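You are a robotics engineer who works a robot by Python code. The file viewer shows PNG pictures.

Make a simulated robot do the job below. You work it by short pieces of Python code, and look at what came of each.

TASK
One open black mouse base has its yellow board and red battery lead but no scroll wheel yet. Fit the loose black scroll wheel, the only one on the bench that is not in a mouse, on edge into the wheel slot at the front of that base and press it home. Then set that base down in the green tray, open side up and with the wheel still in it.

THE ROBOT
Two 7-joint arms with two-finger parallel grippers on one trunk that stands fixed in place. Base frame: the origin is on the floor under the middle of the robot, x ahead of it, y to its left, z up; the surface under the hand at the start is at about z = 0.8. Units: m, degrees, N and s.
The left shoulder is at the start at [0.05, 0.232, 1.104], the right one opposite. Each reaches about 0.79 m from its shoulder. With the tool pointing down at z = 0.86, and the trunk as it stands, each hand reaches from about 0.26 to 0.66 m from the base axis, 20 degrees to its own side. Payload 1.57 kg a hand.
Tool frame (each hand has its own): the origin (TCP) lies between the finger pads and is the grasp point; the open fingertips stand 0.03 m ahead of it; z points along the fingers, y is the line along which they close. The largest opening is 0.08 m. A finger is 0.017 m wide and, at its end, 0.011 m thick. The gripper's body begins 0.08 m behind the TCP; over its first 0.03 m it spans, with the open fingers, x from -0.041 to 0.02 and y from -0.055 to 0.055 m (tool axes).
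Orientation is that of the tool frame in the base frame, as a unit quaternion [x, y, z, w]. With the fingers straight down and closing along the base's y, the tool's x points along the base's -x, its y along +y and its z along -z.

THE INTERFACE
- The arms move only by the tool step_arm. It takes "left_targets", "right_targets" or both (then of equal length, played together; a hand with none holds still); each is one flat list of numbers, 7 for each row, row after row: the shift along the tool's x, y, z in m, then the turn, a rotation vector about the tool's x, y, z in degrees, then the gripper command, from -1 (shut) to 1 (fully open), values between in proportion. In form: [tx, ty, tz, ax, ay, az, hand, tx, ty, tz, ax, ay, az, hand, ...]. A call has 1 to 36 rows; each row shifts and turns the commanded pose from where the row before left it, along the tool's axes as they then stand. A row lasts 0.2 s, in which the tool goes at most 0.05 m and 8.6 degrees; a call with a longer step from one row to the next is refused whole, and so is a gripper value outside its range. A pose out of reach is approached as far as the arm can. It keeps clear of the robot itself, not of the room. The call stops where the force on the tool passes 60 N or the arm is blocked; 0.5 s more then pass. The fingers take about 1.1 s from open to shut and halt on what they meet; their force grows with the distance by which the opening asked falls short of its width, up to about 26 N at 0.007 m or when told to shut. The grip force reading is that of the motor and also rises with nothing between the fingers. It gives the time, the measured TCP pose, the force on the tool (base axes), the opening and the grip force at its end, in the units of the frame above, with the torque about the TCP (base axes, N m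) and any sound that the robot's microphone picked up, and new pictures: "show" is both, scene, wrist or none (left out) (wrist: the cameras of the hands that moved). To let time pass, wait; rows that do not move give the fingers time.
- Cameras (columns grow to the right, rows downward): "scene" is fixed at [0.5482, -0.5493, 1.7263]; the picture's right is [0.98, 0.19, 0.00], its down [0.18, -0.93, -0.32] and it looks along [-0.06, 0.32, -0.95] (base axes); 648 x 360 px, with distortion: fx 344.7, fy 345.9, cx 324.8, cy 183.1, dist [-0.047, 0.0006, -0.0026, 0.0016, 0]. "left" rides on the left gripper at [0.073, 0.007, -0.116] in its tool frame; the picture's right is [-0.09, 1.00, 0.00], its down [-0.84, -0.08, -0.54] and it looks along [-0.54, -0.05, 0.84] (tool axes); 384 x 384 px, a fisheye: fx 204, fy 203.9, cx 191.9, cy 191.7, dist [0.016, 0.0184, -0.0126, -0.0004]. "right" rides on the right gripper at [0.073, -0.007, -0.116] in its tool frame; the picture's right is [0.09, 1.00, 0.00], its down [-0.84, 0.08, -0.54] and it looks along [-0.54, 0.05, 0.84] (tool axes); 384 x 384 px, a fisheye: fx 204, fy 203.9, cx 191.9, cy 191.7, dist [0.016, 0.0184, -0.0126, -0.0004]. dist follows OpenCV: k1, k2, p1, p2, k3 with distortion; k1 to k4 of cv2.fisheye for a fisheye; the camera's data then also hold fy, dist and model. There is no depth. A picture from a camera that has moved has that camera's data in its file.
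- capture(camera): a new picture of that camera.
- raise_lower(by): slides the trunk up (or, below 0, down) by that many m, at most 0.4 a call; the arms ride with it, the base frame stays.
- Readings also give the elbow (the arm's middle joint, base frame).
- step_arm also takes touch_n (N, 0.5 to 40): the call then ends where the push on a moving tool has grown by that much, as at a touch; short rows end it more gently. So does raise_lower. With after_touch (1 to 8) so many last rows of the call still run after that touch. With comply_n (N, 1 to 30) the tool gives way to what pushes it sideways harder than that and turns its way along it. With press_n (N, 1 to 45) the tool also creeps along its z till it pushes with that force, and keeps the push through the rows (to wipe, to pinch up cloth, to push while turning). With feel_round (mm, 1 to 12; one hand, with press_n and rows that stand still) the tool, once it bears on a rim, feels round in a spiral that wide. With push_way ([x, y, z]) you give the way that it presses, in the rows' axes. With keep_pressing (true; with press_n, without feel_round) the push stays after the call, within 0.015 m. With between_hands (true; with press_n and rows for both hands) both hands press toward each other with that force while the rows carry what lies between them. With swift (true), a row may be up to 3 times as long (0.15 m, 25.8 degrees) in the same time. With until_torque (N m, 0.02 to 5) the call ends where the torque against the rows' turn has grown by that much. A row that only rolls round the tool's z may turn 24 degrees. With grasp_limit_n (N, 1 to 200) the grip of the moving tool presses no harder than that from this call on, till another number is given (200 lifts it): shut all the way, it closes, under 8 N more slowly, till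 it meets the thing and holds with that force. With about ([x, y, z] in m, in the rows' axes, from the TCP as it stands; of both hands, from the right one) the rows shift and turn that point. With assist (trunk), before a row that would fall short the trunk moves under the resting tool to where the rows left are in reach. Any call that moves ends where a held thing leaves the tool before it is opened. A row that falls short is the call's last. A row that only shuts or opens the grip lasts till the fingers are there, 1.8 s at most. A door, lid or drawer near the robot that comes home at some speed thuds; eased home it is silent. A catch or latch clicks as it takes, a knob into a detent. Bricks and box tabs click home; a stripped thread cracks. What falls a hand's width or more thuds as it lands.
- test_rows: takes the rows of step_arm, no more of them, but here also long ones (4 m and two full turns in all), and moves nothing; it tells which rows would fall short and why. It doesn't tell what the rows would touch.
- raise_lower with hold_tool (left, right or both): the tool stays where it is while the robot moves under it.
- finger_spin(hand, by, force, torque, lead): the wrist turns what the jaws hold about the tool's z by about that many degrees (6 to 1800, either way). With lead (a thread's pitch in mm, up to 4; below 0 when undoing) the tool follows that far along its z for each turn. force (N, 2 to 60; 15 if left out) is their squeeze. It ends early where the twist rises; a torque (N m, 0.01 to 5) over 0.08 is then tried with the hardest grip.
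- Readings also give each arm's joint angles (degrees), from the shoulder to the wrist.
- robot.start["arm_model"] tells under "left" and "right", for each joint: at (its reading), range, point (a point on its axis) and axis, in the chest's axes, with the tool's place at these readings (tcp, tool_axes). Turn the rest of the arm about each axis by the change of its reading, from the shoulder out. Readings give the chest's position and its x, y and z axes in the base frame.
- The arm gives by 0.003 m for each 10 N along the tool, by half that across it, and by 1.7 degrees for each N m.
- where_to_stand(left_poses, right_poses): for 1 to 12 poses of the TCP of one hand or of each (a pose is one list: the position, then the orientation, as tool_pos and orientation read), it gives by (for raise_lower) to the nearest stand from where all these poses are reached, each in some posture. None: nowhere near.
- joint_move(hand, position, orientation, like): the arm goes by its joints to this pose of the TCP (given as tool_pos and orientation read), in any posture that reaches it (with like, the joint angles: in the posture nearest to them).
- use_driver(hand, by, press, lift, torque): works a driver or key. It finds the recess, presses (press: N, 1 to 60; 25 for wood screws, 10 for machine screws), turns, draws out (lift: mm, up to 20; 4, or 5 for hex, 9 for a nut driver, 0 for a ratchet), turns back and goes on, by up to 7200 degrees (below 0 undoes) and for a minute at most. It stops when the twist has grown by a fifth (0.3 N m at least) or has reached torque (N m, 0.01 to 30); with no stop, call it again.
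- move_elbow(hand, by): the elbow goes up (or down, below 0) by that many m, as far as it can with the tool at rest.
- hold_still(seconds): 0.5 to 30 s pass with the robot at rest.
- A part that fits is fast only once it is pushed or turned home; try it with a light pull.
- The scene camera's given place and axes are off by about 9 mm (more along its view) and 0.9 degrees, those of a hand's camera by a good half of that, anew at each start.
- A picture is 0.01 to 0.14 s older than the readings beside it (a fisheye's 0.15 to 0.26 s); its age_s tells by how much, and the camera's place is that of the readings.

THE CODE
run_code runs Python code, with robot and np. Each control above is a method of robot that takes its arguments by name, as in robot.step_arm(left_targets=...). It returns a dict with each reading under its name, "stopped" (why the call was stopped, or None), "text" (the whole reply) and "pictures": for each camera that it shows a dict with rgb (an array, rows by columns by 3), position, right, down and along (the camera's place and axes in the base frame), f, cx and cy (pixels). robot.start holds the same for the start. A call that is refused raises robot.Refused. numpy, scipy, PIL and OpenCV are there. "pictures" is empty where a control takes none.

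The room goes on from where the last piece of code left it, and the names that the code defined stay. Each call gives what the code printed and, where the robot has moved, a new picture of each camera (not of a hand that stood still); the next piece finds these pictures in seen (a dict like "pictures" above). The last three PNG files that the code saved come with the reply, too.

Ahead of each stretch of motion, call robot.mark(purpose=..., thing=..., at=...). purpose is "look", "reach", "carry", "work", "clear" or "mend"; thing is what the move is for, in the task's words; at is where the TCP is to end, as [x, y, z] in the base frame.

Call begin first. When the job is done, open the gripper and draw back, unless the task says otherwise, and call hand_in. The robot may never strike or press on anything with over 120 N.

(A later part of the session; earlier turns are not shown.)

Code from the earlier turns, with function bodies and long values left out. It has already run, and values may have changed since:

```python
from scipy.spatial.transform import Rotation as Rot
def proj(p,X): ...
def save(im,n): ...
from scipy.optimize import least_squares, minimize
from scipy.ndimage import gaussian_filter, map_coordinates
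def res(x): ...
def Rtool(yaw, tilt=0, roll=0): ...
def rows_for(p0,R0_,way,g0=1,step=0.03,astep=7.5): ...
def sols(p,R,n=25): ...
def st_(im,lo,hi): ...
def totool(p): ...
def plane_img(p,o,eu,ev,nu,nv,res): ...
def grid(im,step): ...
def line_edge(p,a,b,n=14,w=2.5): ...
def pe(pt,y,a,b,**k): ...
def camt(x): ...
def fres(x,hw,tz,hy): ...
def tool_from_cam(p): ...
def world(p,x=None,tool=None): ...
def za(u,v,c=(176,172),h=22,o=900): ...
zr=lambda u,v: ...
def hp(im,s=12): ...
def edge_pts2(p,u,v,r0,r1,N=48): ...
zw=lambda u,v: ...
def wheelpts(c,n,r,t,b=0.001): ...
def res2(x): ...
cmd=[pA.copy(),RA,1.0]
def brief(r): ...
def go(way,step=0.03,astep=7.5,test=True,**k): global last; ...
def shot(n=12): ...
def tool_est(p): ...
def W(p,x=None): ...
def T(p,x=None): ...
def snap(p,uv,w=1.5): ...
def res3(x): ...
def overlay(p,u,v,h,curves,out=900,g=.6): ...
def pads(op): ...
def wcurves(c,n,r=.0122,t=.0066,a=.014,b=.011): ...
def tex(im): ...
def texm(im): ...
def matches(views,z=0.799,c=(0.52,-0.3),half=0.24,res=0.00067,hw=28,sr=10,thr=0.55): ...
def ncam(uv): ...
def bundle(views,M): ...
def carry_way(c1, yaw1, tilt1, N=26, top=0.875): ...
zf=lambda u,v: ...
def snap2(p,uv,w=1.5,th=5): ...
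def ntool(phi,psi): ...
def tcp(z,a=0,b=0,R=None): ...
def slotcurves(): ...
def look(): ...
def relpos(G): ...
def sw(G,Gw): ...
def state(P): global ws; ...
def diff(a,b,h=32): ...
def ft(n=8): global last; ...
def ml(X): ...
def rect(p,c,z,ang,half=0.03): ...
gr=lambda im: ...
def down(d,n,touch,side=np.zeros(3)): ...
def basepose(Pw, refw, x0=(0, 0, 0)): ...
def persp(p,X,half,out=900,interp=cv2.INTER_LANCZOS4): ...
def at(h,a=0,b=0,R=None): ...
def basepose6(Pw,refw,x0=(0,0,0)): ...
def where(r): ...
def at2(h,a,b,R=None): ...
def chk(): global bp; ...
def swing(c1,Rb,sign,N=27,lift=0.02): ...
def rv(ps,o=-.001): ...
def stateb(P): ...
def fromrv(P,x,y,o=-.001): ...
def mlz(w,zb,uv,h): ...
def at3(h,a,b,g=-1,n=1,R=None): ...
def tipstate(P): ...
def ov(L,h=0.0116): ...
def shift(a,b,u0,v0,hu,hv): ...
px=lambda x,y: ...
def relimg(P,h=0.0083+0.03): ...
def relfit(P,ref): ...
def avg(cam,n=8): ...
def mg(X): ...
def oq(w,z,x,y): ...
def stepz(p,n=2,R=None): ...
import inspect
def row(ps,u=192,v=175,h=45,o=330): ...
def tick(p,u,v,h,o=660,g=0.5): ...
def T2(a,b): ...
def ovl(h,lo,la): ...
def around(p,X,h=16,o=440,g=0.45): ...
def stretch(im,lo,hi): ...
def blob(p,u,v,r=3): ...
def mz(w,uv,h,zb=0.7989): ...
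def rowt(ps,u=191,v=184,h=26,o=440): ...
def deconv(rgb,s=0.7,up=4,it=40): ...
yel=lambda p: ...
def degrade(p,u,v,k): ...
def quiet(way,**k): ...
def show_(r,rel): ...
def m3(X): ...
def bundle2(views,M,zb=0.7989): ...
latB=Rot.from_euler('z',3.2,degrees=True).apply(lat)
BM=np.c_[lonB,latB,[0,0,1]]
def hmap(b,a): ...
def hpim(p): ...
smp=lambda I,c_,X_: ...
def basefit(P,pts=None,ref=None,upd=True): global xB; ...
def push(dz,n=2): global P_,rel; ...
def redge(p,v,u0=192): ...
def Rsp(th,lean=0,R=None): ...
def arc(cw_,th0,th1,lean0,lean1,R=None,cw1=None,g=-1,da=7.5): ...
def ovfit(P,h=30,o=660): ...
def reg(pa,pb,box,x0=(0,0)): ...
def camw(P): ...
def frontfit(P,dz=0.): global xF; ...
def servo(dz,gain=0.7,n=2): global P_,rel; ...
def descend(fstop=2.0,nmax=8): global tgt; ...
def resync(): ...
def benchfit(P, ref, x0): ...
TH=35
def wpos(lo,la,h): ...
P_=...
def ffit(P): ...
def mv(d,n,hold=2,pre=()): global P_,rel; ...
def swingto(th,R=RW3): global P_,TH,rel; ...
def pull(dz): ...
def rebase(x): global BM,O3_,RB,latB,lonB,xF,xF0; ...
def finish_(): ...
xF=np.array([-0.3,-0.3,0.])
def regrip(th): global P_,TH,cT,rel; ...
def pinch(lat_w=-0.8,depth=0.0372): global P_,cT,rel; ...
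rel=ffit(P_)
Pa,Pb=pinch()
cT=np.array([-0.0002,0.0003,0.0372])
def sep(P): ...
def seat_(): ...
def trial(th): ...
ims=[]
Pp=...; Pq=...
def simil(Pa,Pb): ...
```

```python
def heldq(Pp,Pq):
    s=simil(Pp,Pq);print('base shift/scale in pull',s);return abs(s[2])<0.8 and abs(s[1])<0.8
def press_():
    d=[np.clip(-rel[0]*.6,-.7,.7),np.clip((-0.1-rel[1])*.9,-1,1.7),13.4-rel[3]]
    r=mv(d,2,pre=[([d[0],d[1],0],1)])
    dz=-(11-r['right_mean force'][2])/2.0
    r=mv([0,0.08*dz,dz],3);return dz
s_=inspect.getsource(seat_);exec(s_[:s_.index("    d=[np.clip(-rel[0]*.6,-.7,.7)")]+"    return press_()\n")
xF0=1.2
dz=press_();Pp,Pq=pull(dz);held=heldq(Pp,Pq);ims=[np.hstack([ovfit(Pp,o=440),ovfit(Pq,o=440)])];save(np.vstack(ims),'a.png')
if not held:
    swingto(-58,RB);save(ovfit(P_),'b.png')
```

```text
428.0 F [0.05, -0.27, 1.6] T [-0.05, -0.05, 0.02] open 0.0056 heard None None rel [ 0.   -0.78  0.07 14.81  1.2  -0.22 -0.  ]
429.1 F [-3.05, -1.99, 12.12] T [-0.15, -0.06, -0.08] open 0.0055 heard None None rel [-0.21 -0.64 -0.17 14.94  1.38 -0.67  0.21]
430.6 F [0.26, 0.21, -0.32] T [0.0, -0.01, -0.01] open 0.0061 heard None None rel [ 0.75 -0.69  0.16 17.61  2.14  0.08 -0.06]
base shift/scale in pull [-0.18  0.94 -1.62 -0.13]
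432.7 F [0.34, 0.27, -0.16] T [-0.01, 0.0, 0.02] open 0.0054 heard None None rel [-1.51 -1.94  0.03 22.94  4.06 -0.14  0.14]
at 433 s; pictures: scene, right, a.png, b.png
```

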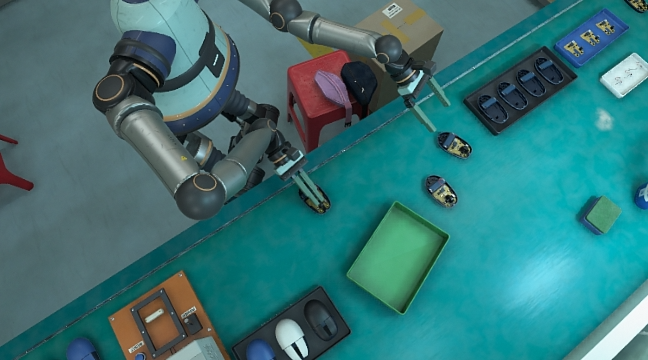

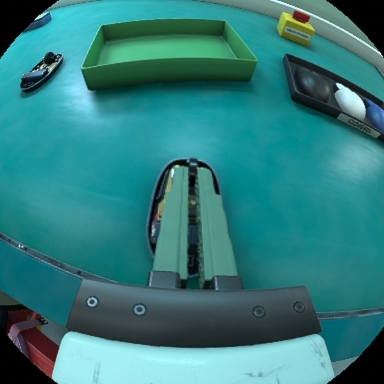

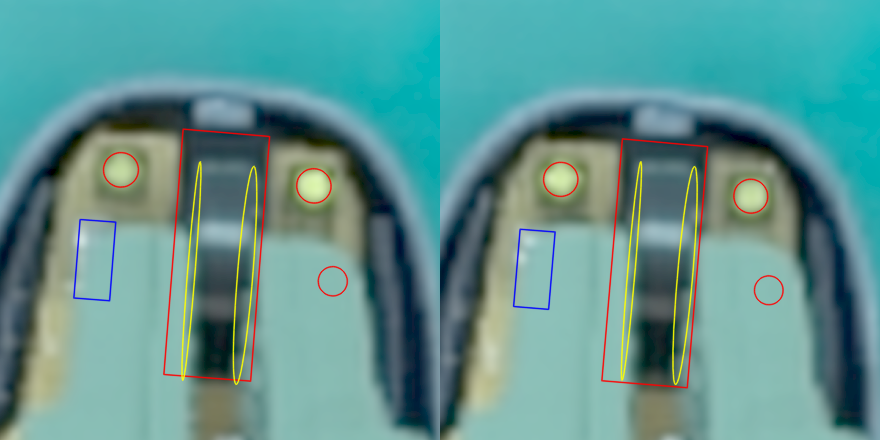

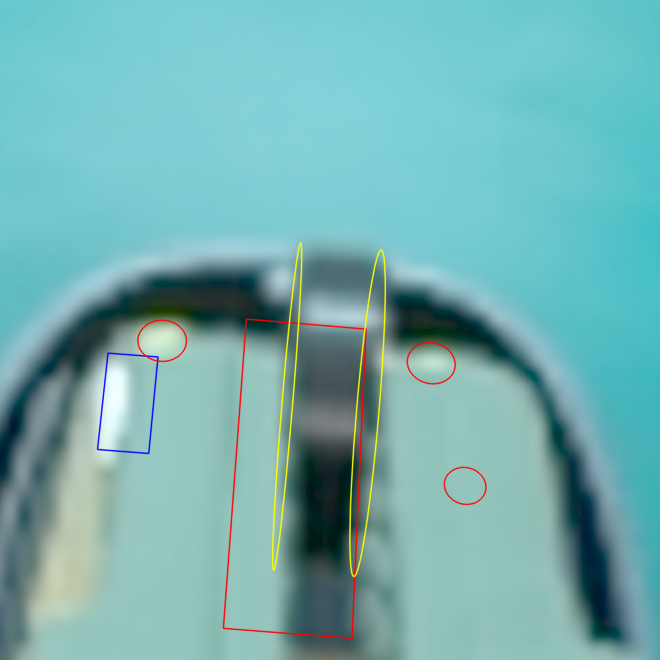

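```python
xF0=2.0;rel=np.array([-0.85,-1.8,0,22.9]);cT=np.array([-0.0004,0.0003,0.0370])
dz=seat_();Pp,Pq=pull(dz);held=heldq(Pp,Pq);save(np.hstack([ovfit(Pp),ovfit(Pq)]),'a.png')
```

```text
433.8 F [-0.12, 0.09, 0.36] T [0.01, 0.0, 0.01] open 0.0054 heard None None rel [-1.59 -0.92 -0.05 18.83  3.33  0.47  0.15]
434.9 F [-1.21, -0.52, 4.27] T [-0.12, -0.1, -0.03] open 0.0054 heard None None rel [-1.04 -0.74 -0.03 14.66  4.24 -0.14  0.14]
436.0 F [-3.15, -1.26, 11.27] T [-0.21, -0.17, -0.06] open 0.0054 heard None None rel [-1.09 -0.83 -0.15 14.56  3.67  0.44  0.18]
437.5 F [0.13, -0.05, -0.32] T [-0.02, -0.04, 0.01] open 0.0054 heard None None rel [-1.98 -0.82 -0.19 17.71  4.81  0.43  0.34]
base shift/scale in pull [-0.35  0.73 -1.58 -0.1 ]
at 438 s; pictures: scene, right, a.png
```

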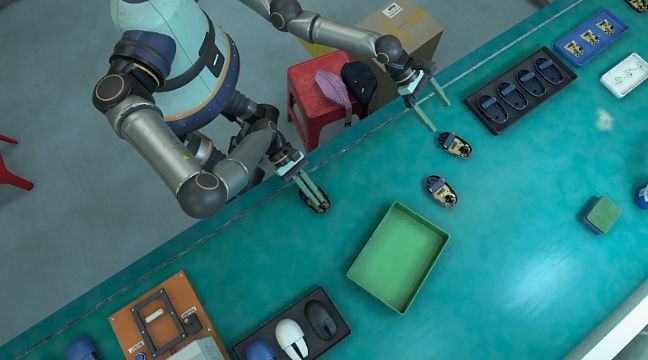

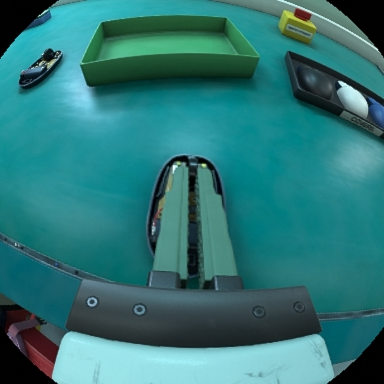

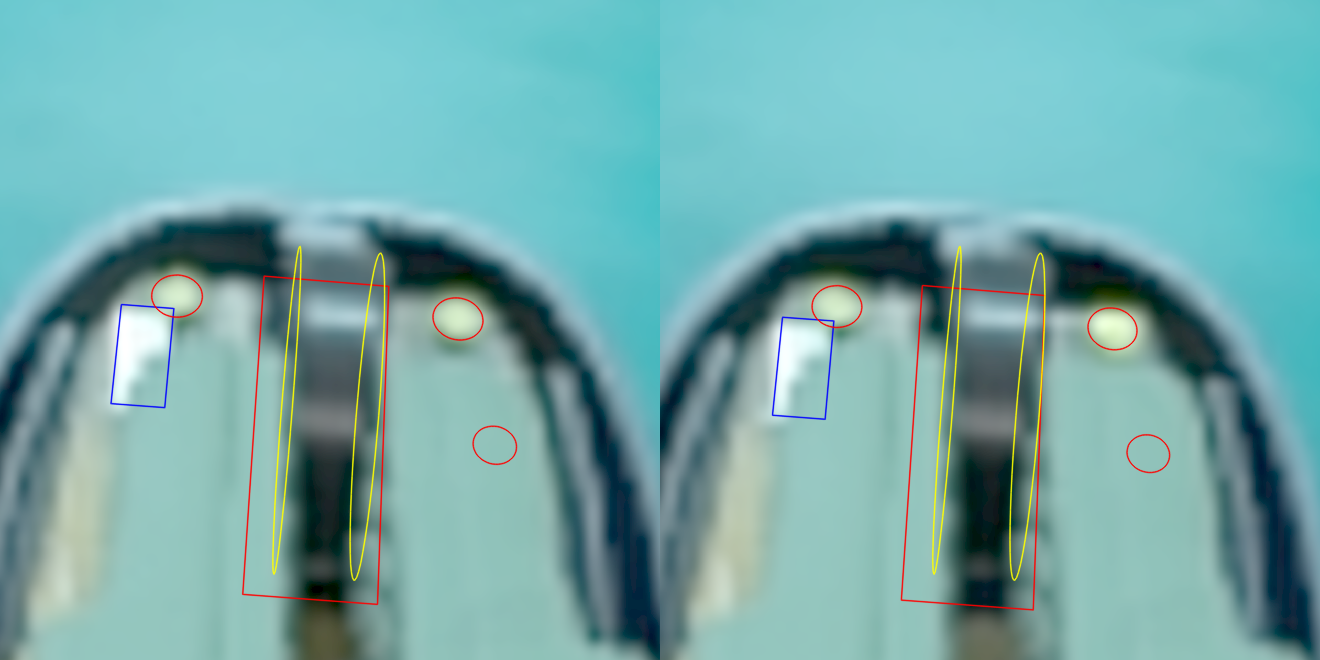

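```python
r=mv([0.3,0,15.8-rel[3]],2)
xF0=3.0;xF=np.array([3.0,0.2,0.2])
regrip(30)
save(np.hstack([tick(P_,192,165,30),ovfit(P_)]),'a.png')
```

```text
438.4 F [-0.63, -0.1, 0.14] T [0.01, 0.0, -0.02] open 0.0054 heard None None rel [ 0.05 -1.72 -0.4  15.31  0.84  0.26  0.55]
441.8 F [0.13, 0.07, 0.45] T [0.01, -0.01, 0.01] open 0.0205 heard None None rel [ 3.04 -0.57 -2.11 19.39  1.42 -0.88  2.23]
at 442 s; pictures: scene, right, a.png
```

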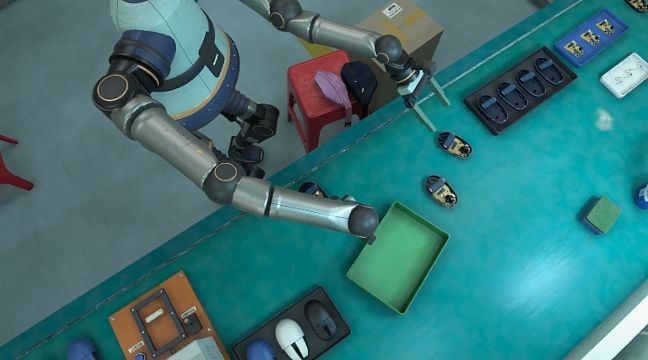

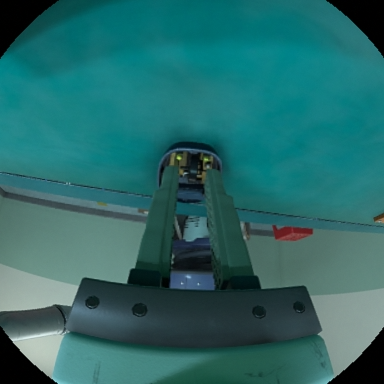

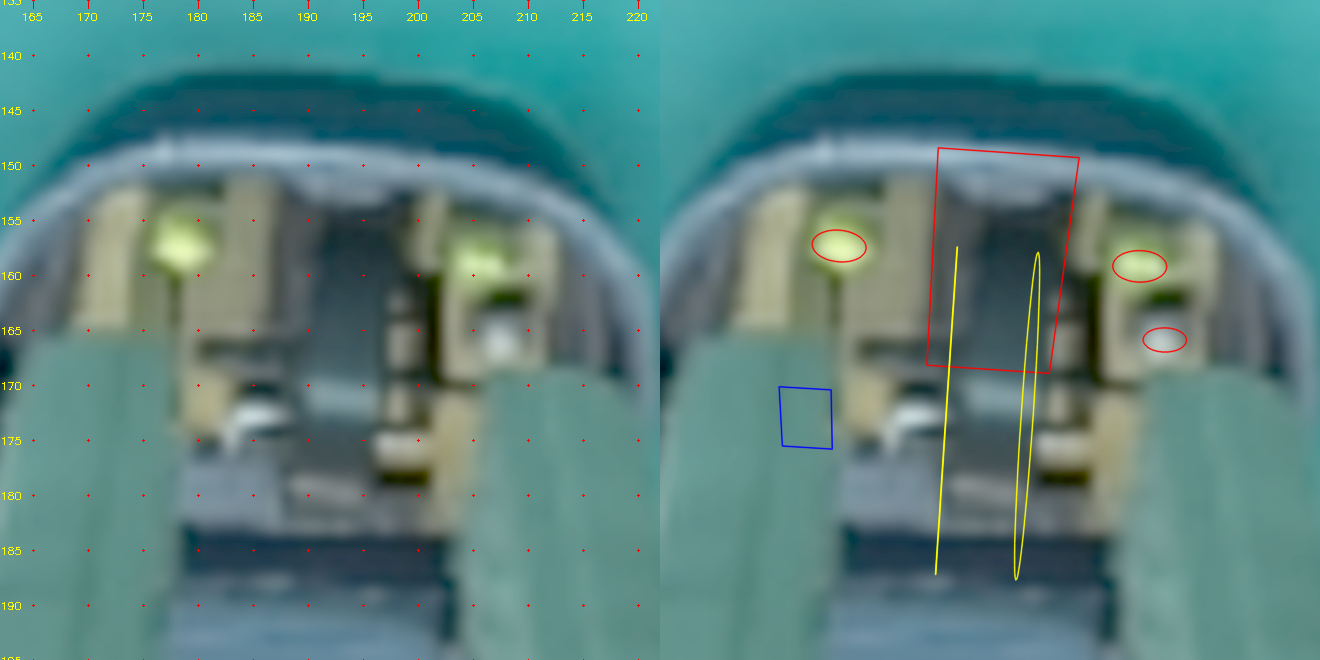

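```python
xF[2]=0.2;xF0=2.0;rel=ffit(P_);xF[2]=0.2
Pa,Pb=pinch(-1.7);xF[2]=0.2
def edge_cT(P,depth):
    g=P['rgb'].astype(float).mean(2)[154:163,191:195].mean(1);d=np.abs(np.diff(g));k=np.argmax(d[1:-1])+1
    v=154+k+.5+(d[k+1]-d[k-1])/(d[k-1]+d[k]+d[k+1]);print('wheel edge',v.round(2),g.round());return v
edge_cT(Pb,0)
save(np.hstack([ovfit(Pa),ovfit(Pb)]),'b.png')
cT=np.array([-0.0002,0.0003,0.0372])
def trial(th):
    swingto(th,RB);dz=seat_();Pp,Pq=pull(dz);return Pp,Pq,heldq(Pp,Pq)
ims=[]
for th in (0,-30):
    Pp,Pq,held=trial(th);ims.append(np.hstack([ovfit(Pp,o=440),ovfit(Pq,o=440)]));save(np.vstack(ims),'a.png')
    if held: print('HELD?');break
```

```text
443.2 F [0.03, 0.09, -0.2] T [0.02, 0.02, -0.03] open 0.0177 heard None None rel [ 1.12 -1.96  0.88 16.34  1.41  0.33 -0.81]
444.3 F [0.01, -0.41, -0.43] T [-0.01, 0.03, 0.0] open 0.0057 heard None None rel [ 0.99 -2.17  1.3  16.34  1.51  0.49 -1.23]
wheel edge 155.04 [41. 23. 14. 10.  8.  8. 10. 12. 13.]
446.4 F [-0.36, 0.22, 0.22] T [-0.01, 0.01, 0.01] open 0.0056 heard None None rel [-0.41 -0.52 -0.42 23.99  1.43 -0.43  0.4 ]
447.5 F [0.48, -0.26, 0.17] T [0.04, 0.01, 0.01] open 0.0056 heard None None rel [-0.68 -0.33 -0.02 15.8   0.42 -0.07  0.06]
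448.6 F [0.47, -0.14, 3.32] T [-0.01, -0.03, 0.02] open 0.0056 heard None None rel [ 0.06 -0.56 -0.13 16.15  1.14 -0.28  0.11]
449.7 F [-0.12, -0.86, 9.56] T [-0.06, 0.04, 0.03] open 0.0056 heard None None rel [ 0.05 -0.59 -0.15 16.15  1.12 -0.19  0.08]
451.2 F [-0.41, -0.08, 0.3] T [-0.03, 0.02, 0.04] open 0.0056 heard None None rel [ 0.18 -0.97 -0.37 20.54  1.47  0.44  0.35]
base shift/scale in pull [-0.35 -1.89 -1.84  0.01]
453.3 F [0.01, 0.3, -0.12] T [-0.01, 0.02, 0.03] open 0.0056 heard None None rel [-1.17 -0.97 -0.39 23.23  2.34  0.13  0.45]
454.2 F [0.05, -0.39, -0.34] T [0.02, 0.02, 0.01] open 0.0056 heard None None rel [-0.53 -1.74 -0.37 22.74  2.07 -0.18  0.43]
455.4 F [-2.05, -1.01, 7.5] T [-0.28, 0.01, -0.09] open 0.0056 heard None None rel [-0.36 -1.72 -0.57 19.15  2.84  0.47  0.53]
457.1 F [-1.9, -0.53, 7.7] T [-0.11, -0.06, 0.0] open 0.0056 heard None None rel [ 0.17 -1.66 -0.37 19.7   2.36  0.48  0.33]
458.6 F [-1.17, -0.02, 2.1] T [0.0, -0.03, -0.04] open 0.0056 heard None None rel [-1.24 -3.04 -0.22 15.13  2.27  0.73  0.26]
459.7 F [-0.18, 0.04, 1.95] T [0.01, -0.06, -0.01] open 0.0056 heard None None rel [-0.94 -1.52 -0.72 15.87  3.35  1.31  0.75]
460.8 F [-2.8, -0.08, 12.12] T [-0.14, -0.08, 0.0] open 0.0056 heard None None rel [-0.92 -1.49 -0.92 15.44  3.07  1.96  1.01]
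462.3 F [0.01, -0.23, 0.05] T [0.01, 0.02, 0.02] open 0.0056 heard None None rel [-1.09 -1.56 -1.36 18.47  3.64  1.09  1.35]
base shift/scale in pull [-0.26 -0.02 -1.7   0.05]
at 462 s; pictures: scene, right, b.png, a.png
```

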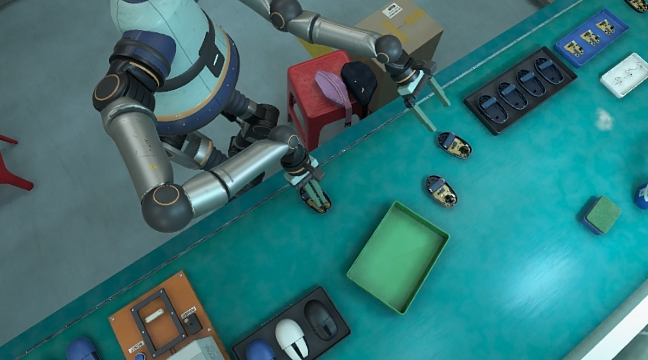

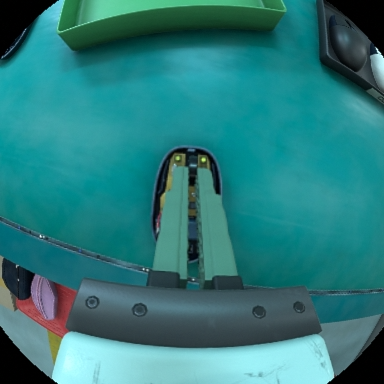

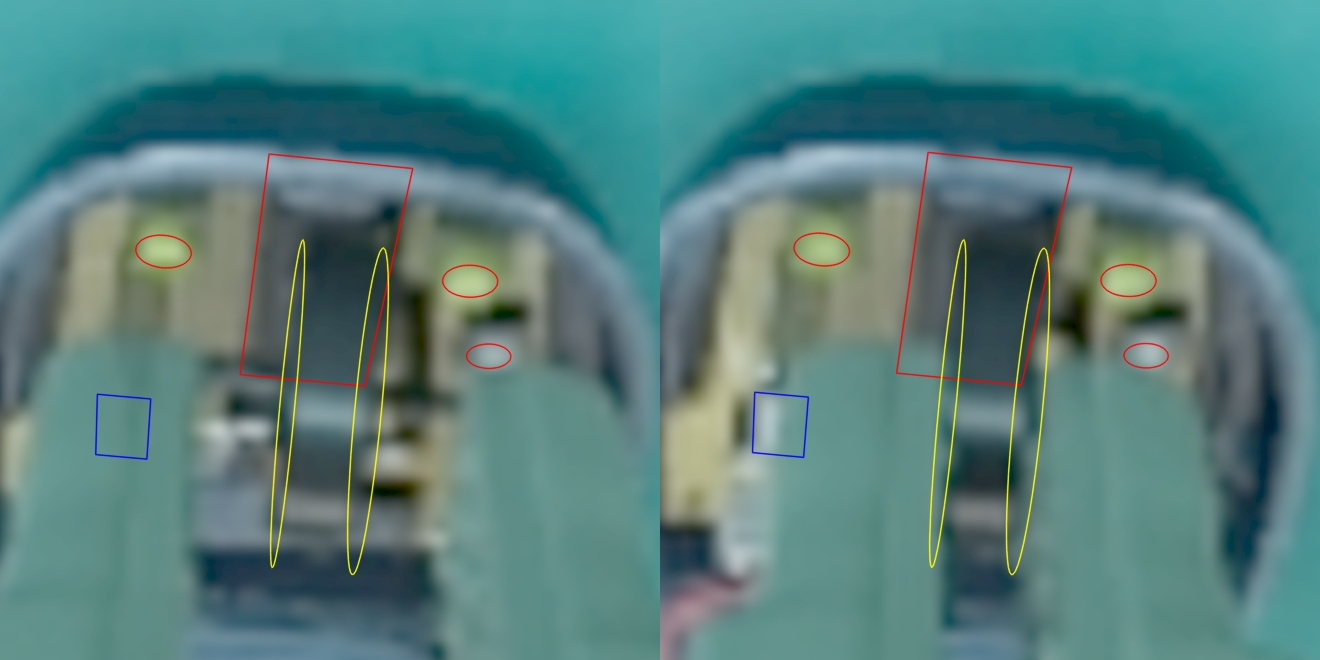

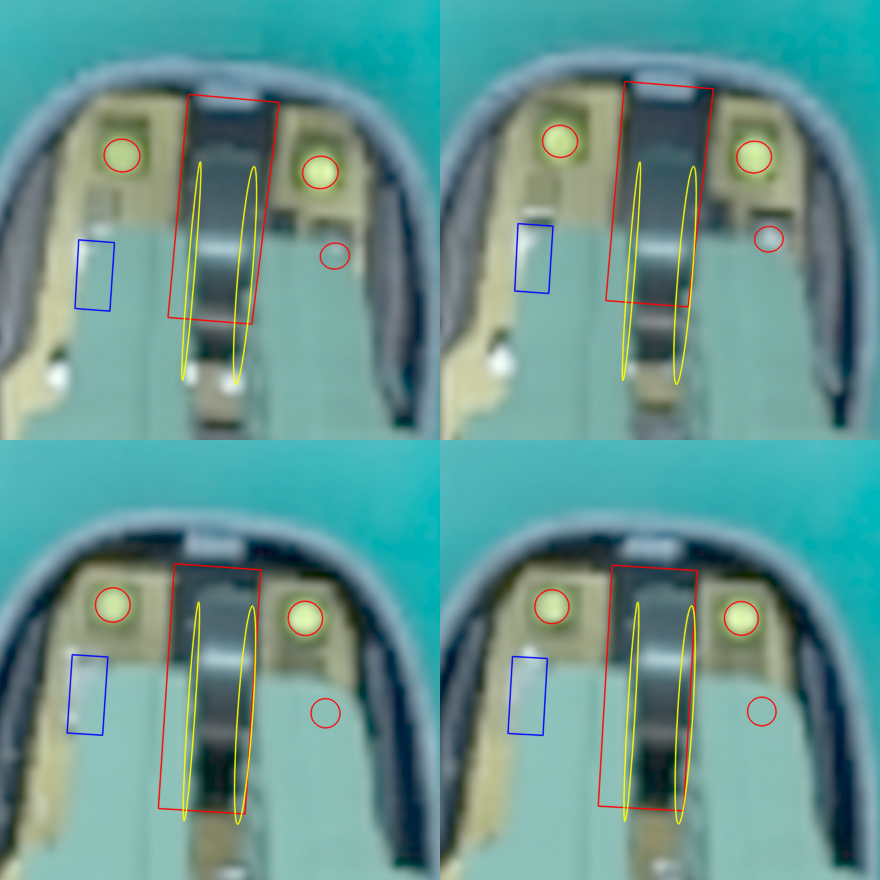

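```python
cT=np.array([0.0006,0.0003,0.0387]);rebase([3.3,1.4,1.2]);rel=ffit(P_);print(rel)
dz=press_();Pp,Pq=pull(dz);held=heldq(Pp,Pq);ims=[np.hstack([ovfit(Pp,o=440),ovfit(Pq,o=440)])];save(np.vstack(ims),'a.png')
if not held:
    swingto(-58,RB);save(ovfit(P_),'b.png')
```

```text
base [ 0.4909 -0.2991  0.7989] -35.00000000000001
[ 0.3447 -1.5742 -1.4539 17.6079]
463.4 F [-0.49, 0.44, 1.17] T [-0.01, -0.07, -0.04] open 0.0056 heard None None rel [ 0.42 -0.11 -1.44 14.18  0.36  0.56  0.26]
464.5 F [-0.35, -0.58, 9.28] T [-0.12, -0.16, -0.01] open 0.0056 heard None None rel [ 0.35 -0.24 -1.38 13.64  0.2   0.97  0.2 ]
466.0 F [-0.24, 0.51, 0.32] T [0.04, 0.01, -0.01] open 0.0056 heard None None rel [ 0.13 -0.48 -1.63 19.53 -1.48 -0.12  0.42]
base shift/scale in pull [-0.52 -0.   -2.36  0.01]
468.1 F [-0.17, 0.19, -0.31] T [0.01, 0.01, 0.03] open 0.0056 heard None None rel [-0.58 -0.92 -0.19 22.2   0.45  0.1   0.35]
at 468 s; pictures: scene, right, a.png, b.png
```

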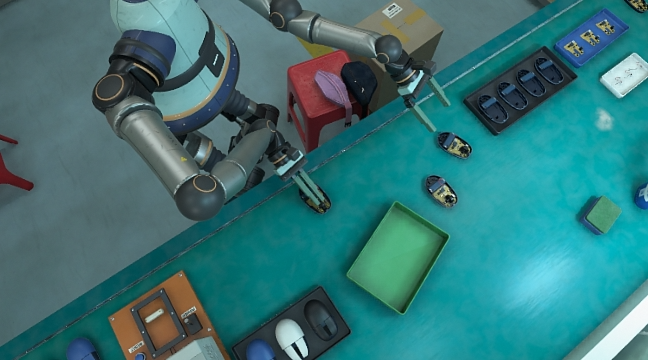

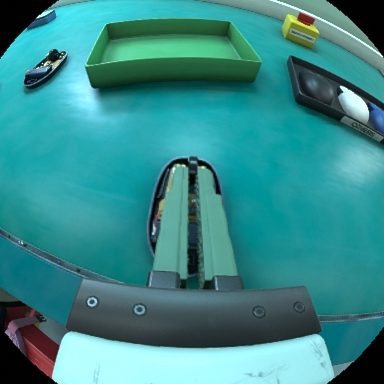

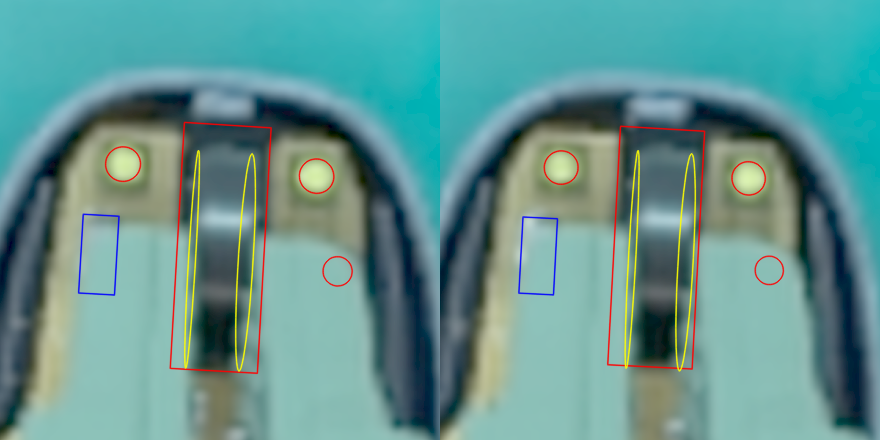

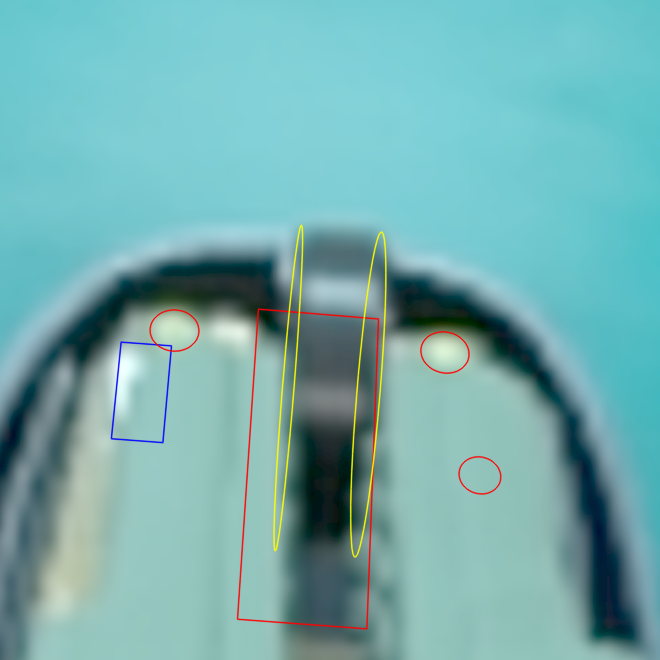

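```python
_ff=ffit
def ffit(P):
    rl=_ff(P)
    if TH<-50: rl[0]+=0.7
    return rl
rel=ffit(P_)
dz=seat_();Pp,Pq=pull(dz);held=heldq(Pp,Pq);save(np.hstack([ovfit(Pp),ovfit(Pq)]),'a.png')
```

```text
469.2 F [-0.42, 0.43, -0.11] T [-0.02, 0.02, -0.02] open 0.0056 heard None None rel [ 0.38 -1.08  0.1  15.8   0.12 -0.43  0.07]
470.3 F [0.36, -0.63, -0.44] T [0.01, 0.0, 0.0] open 0.0056 heard None None rel [ 0.56 -0.88  0.21 14.89  0.4   0.26 -0.09]
471.4 F [-0.87, -0.17, 8.22] T [-0.19, -0.15, -0.02] open 0.0056 heard None None rel [ 0.36 -0.99  0.39 14.91  0.43 -0.94 -0.25]
473.0 F [-0.43, 0.15, 0.35] T [-0.02, 0.01, 0.0] open 0.0056 heard None None rel [ 0.62 -0.97 -0.1  20.29 -0.09 -0.68  0.3 ]
base shift/scale in pull [-0.78  2.9  -3.44 -0.88]
at 473 s; pictures: scene, a.png
```

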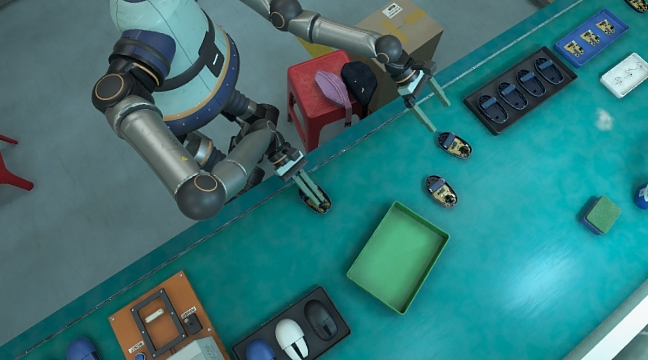

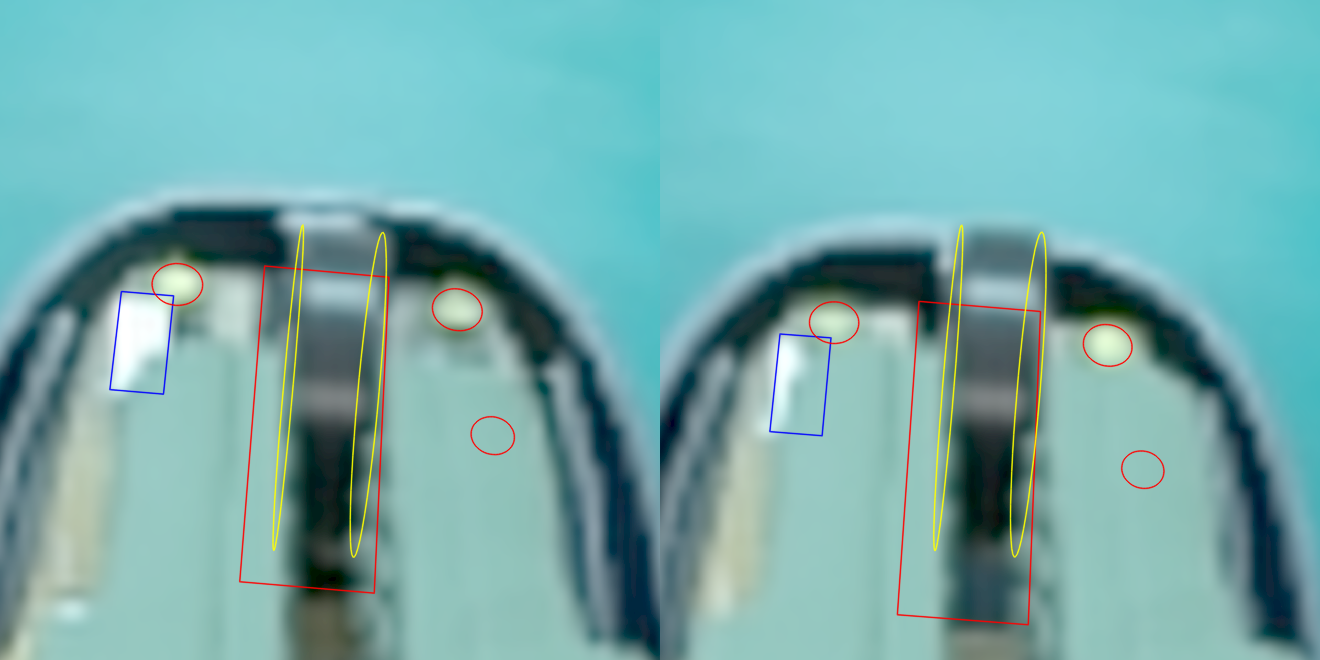

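```python
r=mv([-0.3,-0.3,15.8-rel[3]],2)
xF=np.array([0.2,-0.3,0.]);cT=np.array([0.,0.0003,0.0387])
regrip(30);xF[2]=0;rel=ffit(P_);xF[2]=0
save(np.hstack([tick(P_,192,165,30),ovfit(P_)]),'a.png')
```

```text
473.8 F [-0.15, -0.32, -0.24] T [0.01, 0.0, 0.0] open 0.0056 heard None None rel [ 0.1  -1.37  0.09 15.01 -0.37  0.85  0.1 ]
477.6 F [0.35, -0.42, 0.14] T [0.01, -0.01, 0.0] open 0.0208 heard None None rel [ 4.85 -2.19 -0.41 19.94 -4.35  0.05  0.52]
at 478 s; pictures: scene, right, a.png
```

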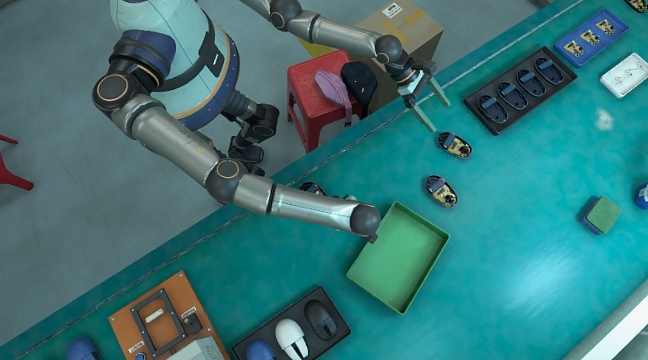

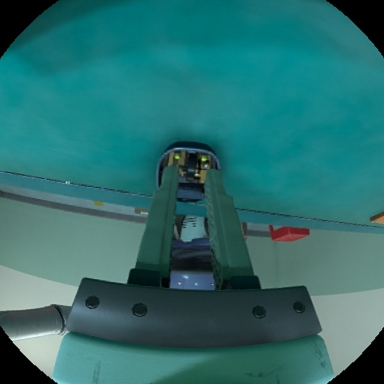

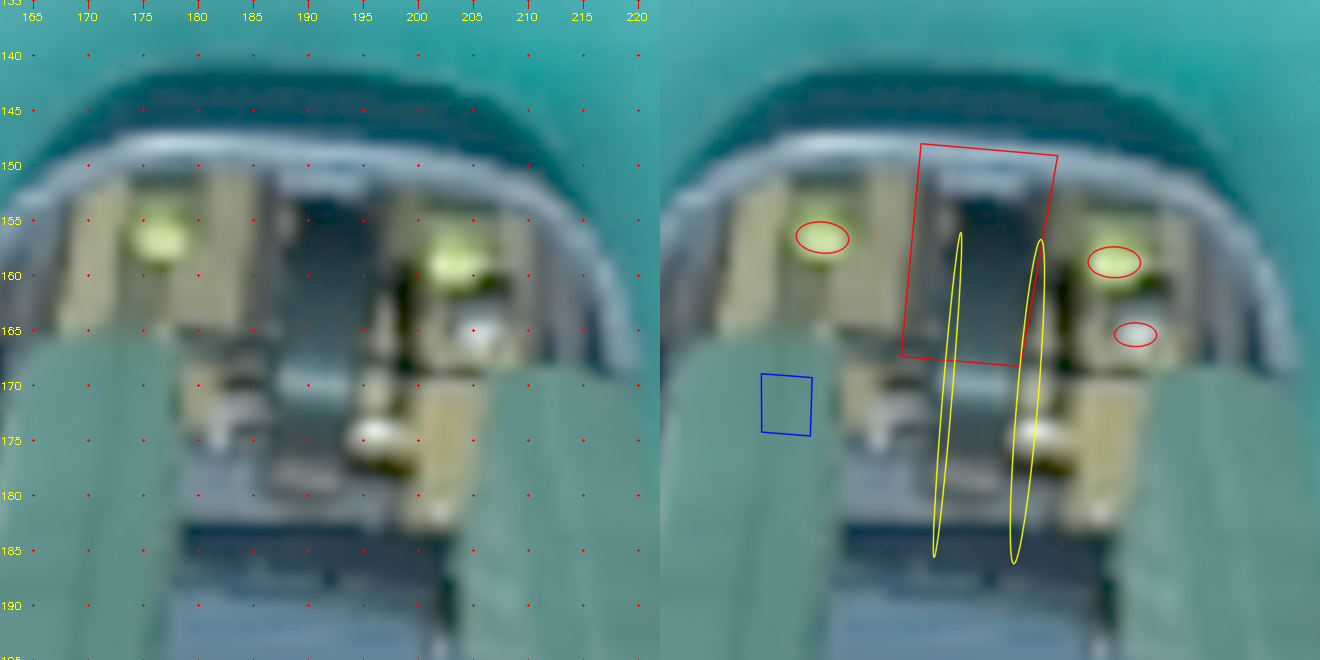

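```python
Pa,Pb=pinch(-1.2,0.0368);xF[2]=0
save(np.hstack([ovfit(Pa),ovfit(Pb)]),'b.png')
swingto(0,RB);edge_cT(P_,0)
save(ovfit(P_),'a.png')
```

```text
478.9 F [0.1, -0.14, 0.19] T [0.01, 0.02, -0.01] open 0.0177 heard None None rel [-0.47 -0.63 -0.22 15.48 -2.2   0.63  0.28]
480.0 F [-0.21, 0.03, -0.32] T [-0.01, 0.03, 0.03] open 0.0057 heard None None rel [-0.46 -0.79  0.06 15.6  -2.13  0.83  0.  ]
482.1 F [-0.26, 0.36, -0.22] T [-0.01, 0.01, -0.02] open 0.0056 heard None None rel [-0.45 -2.73  0.16 24.74 -1.76 -0.03 -0.11]
wheel edge 156.08 [29. 41. 35. 28. 27. 29. 31. 32. 34.]
at 482 s; pictures: scene, right, b.png, a.png
```

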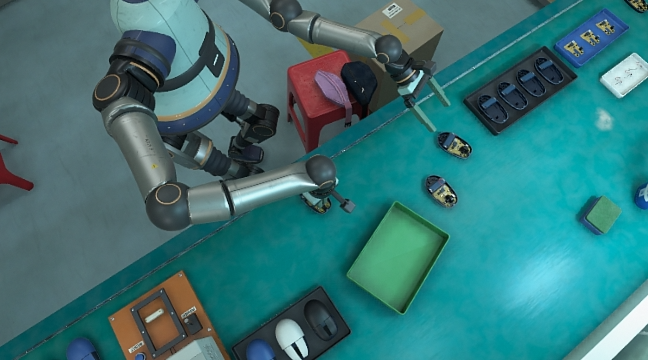

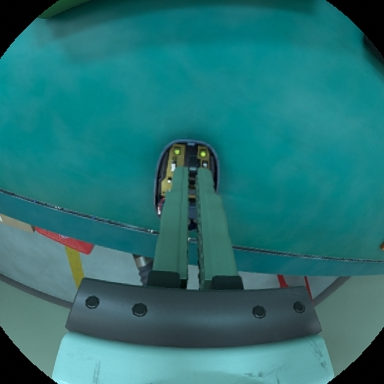

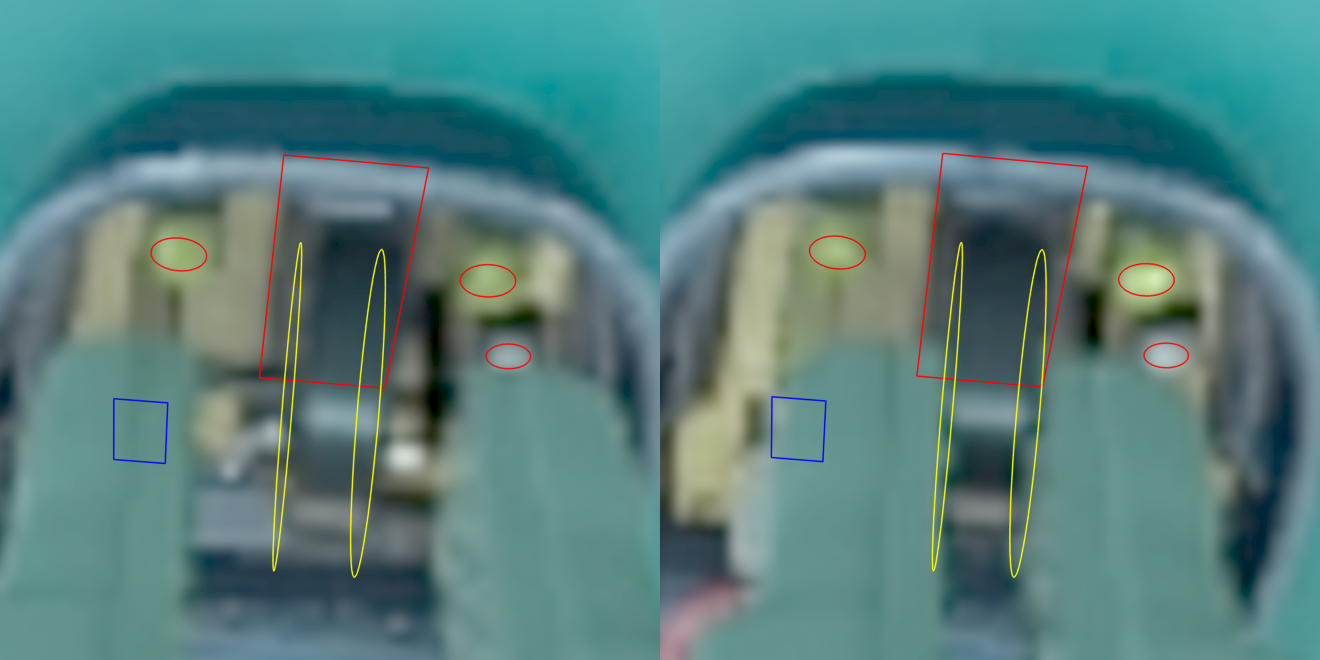

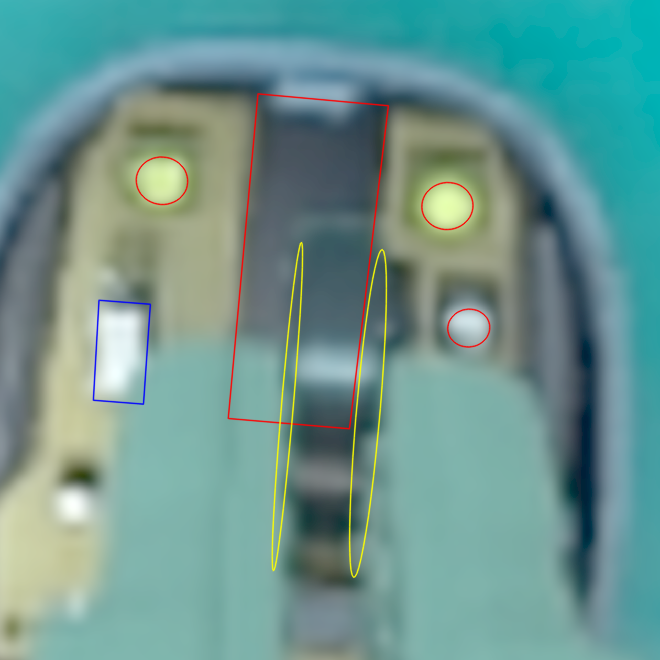

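```python
cT=np.array([0.0011,0.0003,0.038]);xF0=-1.6;rel=ffit(P_);print(rel)
dz=seat_();Pp,Pq=pull(dz);held=heldq(Pp,Pq);save(np.hstack([ovfit(Pp),ovfit(Pq)]),'a.png')
```

```text
[ 0.8777 -2.7348  0.1781 23.9807]
483.0 F [-0.01, -0.14, -0.34] T [0.02, 0.0, 0.02] open 0.0056 heard None None rel [-0.39 -0.78  0.06 21.11 -0.83  0.51 -0.01]
484.1 F [0.25, -0.55, 0.58] T [0.0, -0.07, 0.04] open 0.0056 heard None None rel [ 1.62 -0.74  0.   19.02 -1.97  1.07  0.06]
485.2 F [0.22, -2.25, 11.38] T [-0.35, 0.04, 0.05] open 0.0056 heard None None rel [ 1.54 -0.46 -0.04 18.54 -2.05  0.64  0.06]
487.0 F [0.52, -0.75, 9.68] T [-0.34, 0.01, 0.01] open 0.0057 heard None None rel [ 0.99 -0.24 -0.22 17.4  -2.49  1.02  0.27]
488.5 F [0.91, 1.18, 2.11] T [0.03, -0.04, 0.02] open 0.0057 heard None None rel [ 0.9  -0.22  0.03 17.61 -3.2   0.38  0.07]
base shift/scale in pull [-0.04 -0.27 -0.16  0.48]
at 489 s; pictures: scene, right, a.png
```

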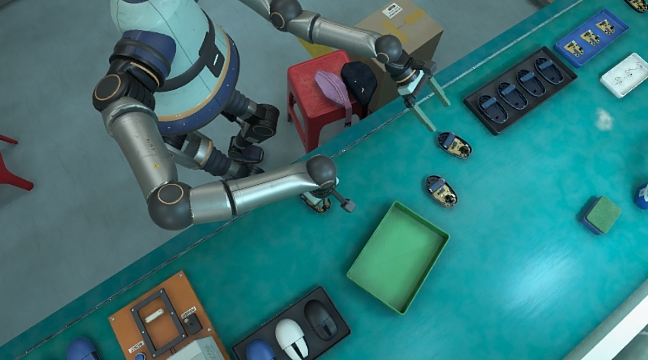

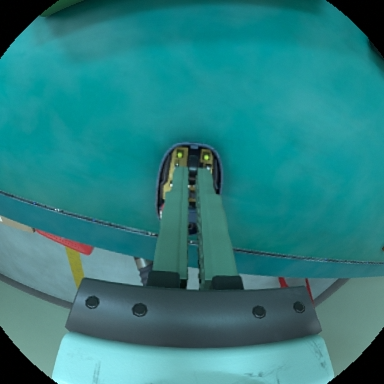

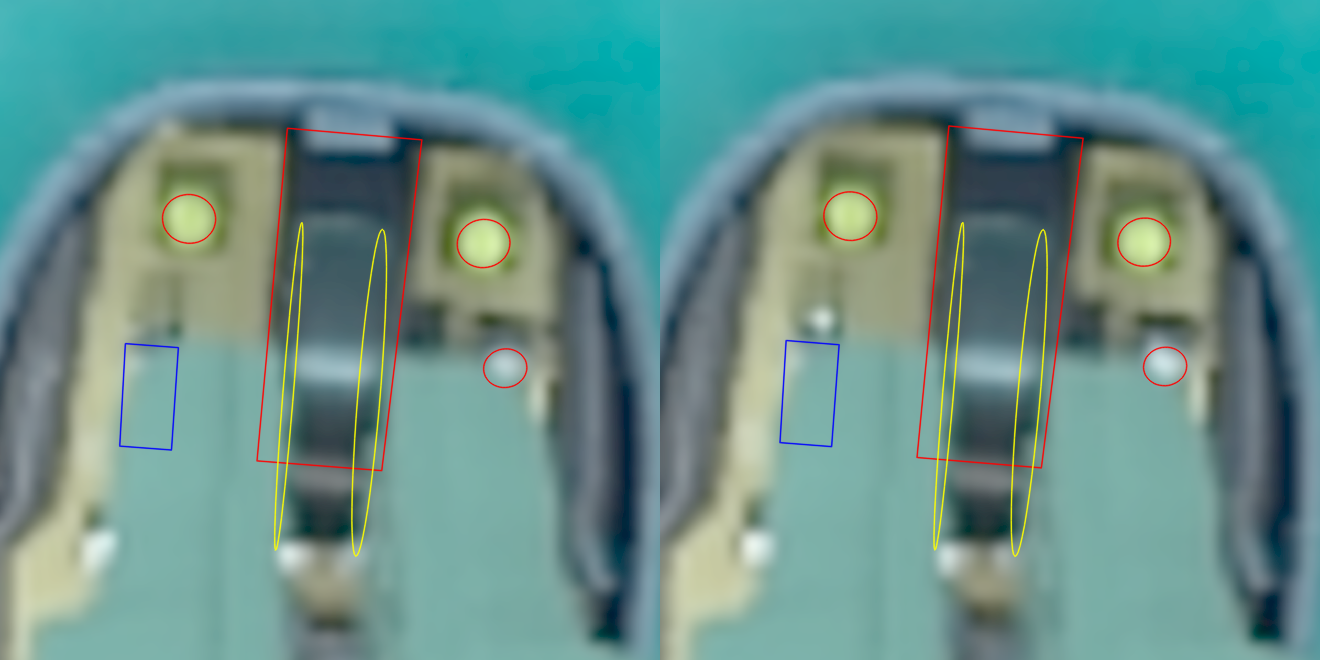

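```python
xF0=-2.4
r=mv([-1.0,0.0,1.0],2,pre=[([0,0,3.0],1),([-1.0,0,3.0],1)])
if abs(rel[0])<0.8 and r['right_mean force'][2]<1.3:
    dz=press_();Pp,Pq=pull(dz);held=heldq(Pp,Pq);save(np.hstack([ovfit(Pp),ovfit(Pq)]),'a.png')
```

```text
489.8 F [-0.32, 0.19, -0.51] T [-0.02, -0.03, 0.02] open 0.0057 heard None None rel [ 0.24 -0.22 -0.15 18.03 -2.63  0.2   0.24]
490.9 F [-0.22, 0.25, 2.0] T [-0.01, 0.02, -0.01] open 0.0057 heard None None rel [-0.2  -0.25 -0.   14.34 -2.38 -0.09  0.09]
492.0 F [-0.05, -1.34, 9.55] T [-0.05, -0.01, -0.02] open 0.0057 heard None None rel [-0.12 -0.31  0.15 14.67 -2.01  0.31 -0.13]
493.5 F [-0.52, -0.1, 0.07] T [0.04, 0.01, 0.0] open 0.0057 heard None None rel [-0.11 -0.34  0.1  18.49 -3.32 -0.4  -0.03]
base shift/scale in pull [-0.13 -2.   -1.63  0.07]
at 494 s; pictures: scene, a.png
```

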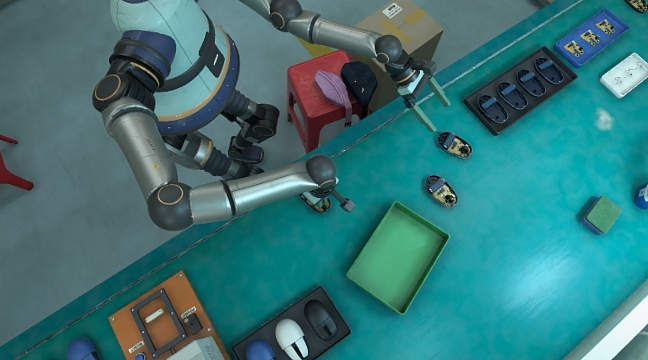

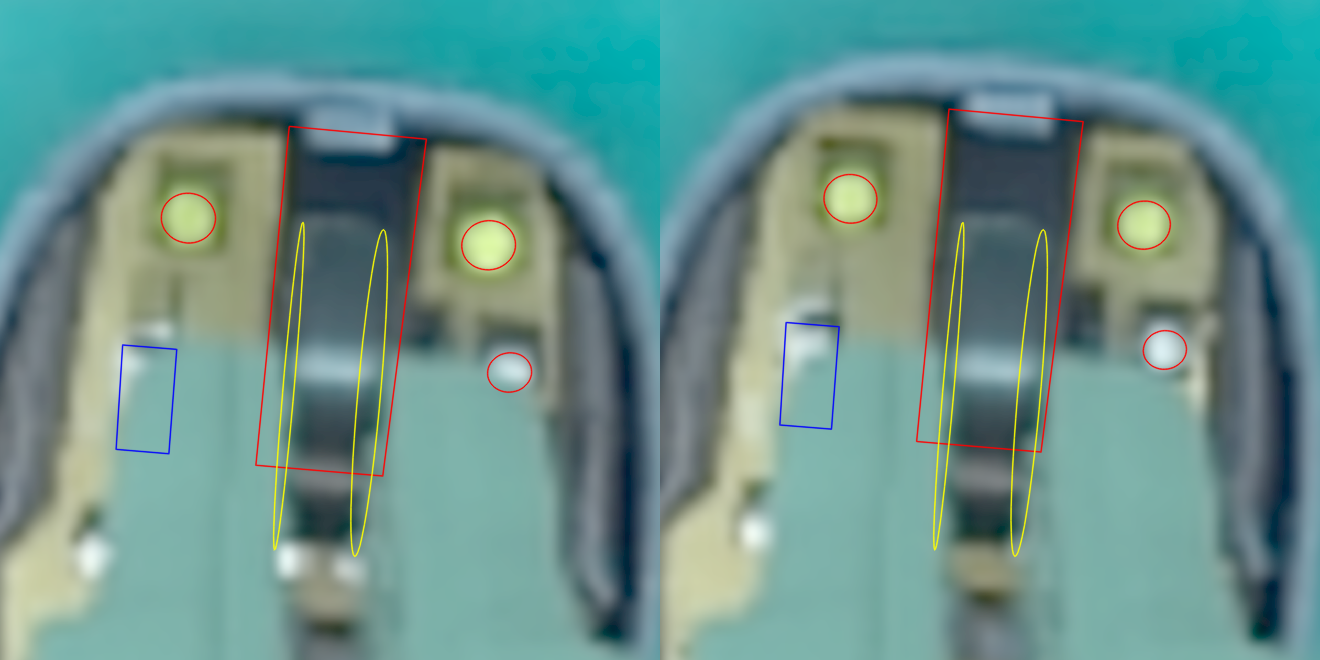

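```python
rebase([-2.4,0.0,0.0]);xB=np.zeros(4)
cwn=cmd[0]+cmd[1].apply(cT);R0_=cmd[1]
RBX=RB*Rot.from_euler('z',-180,degrees=True)
Rh=R0_*Rot.from_euler('z',-180,degrees=True);ph=cmd[0]+[0,0,.018]-0.001*latB
pe_=cwn+BM@np.array([0.1,-3.5,7.5])/1000-RBX.apply(cT)
rows=rows_for(cmd[0],R0_,[(ph,R0_,-1,2)],-1)+[0,0,0,0,0,-20,-1]*9+rows_for(ph,Rh,[(pe_,RBX,-1,2),(pe_,RBX,-1,3)],-1)
print(robot.test_rows(right_targets=rows)['text'])
robot.mark(purpose='mend',thing='scroll wheel',at=[float(x) for x in pe_-[0,0,.011]])
last=robot.step_arm(right_targets=rows);cmd[:]=[pe_,RBX,-1];brief(last)
AJ1=P_=shot(12);rel=basefit(P_);print(rel,xB)
for v in (157,159,161,163,165):print(v,redge(AJ1,v))
save(np.hstack([tick(AJ1,192,165,30),ovfit(AJ1)]),'a.png')
```

```text
base [ 0.4889 -0.2977  0.7989] -35.00000000000001
every row is in reach
stopped: None | pos [ 0.4879 -0.3009  0.8624] d_cmd(mm) [ 0.7577 -0.4763 -0.4357] rot err [0.36 0.37 0.2 ]
clock: 496.8
right_contact_force: [-0.3, -1.3, -0.7]
right_mean force: [-0.19, 0.14, 0.4]
right_wrist_torque: [0.0, 0.0, -0.02]
right_opening: 0.0057
right_finger_force: 26.1
right_joint angles: [99.0, 50.7, -109.7, 87.8, -83.2, 77.7, -109.9]
right_elbow: [0.2485, -0.4477, 1.1337]
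right joints allow a turn about the tool's z of: [280.0, -60.0]
chest position: [0.0001, 0.0002, 1.107]
cam-derived d_cmd [-1.6197 -0.8714 -0.7786] [0.3  0.41 0.14]
[-0.2839 -3.9662  0.1494 25.5974] [-0.8683  0.2334 -0.0358 -0.2615]
157 [189.36 196.53]
159 [186.54 197.24]
161 [188.35 196.93]
163 [188.69 197.33]
165 [188.75 197.43]
at 497 s; pictures: scene, right, a.png
```

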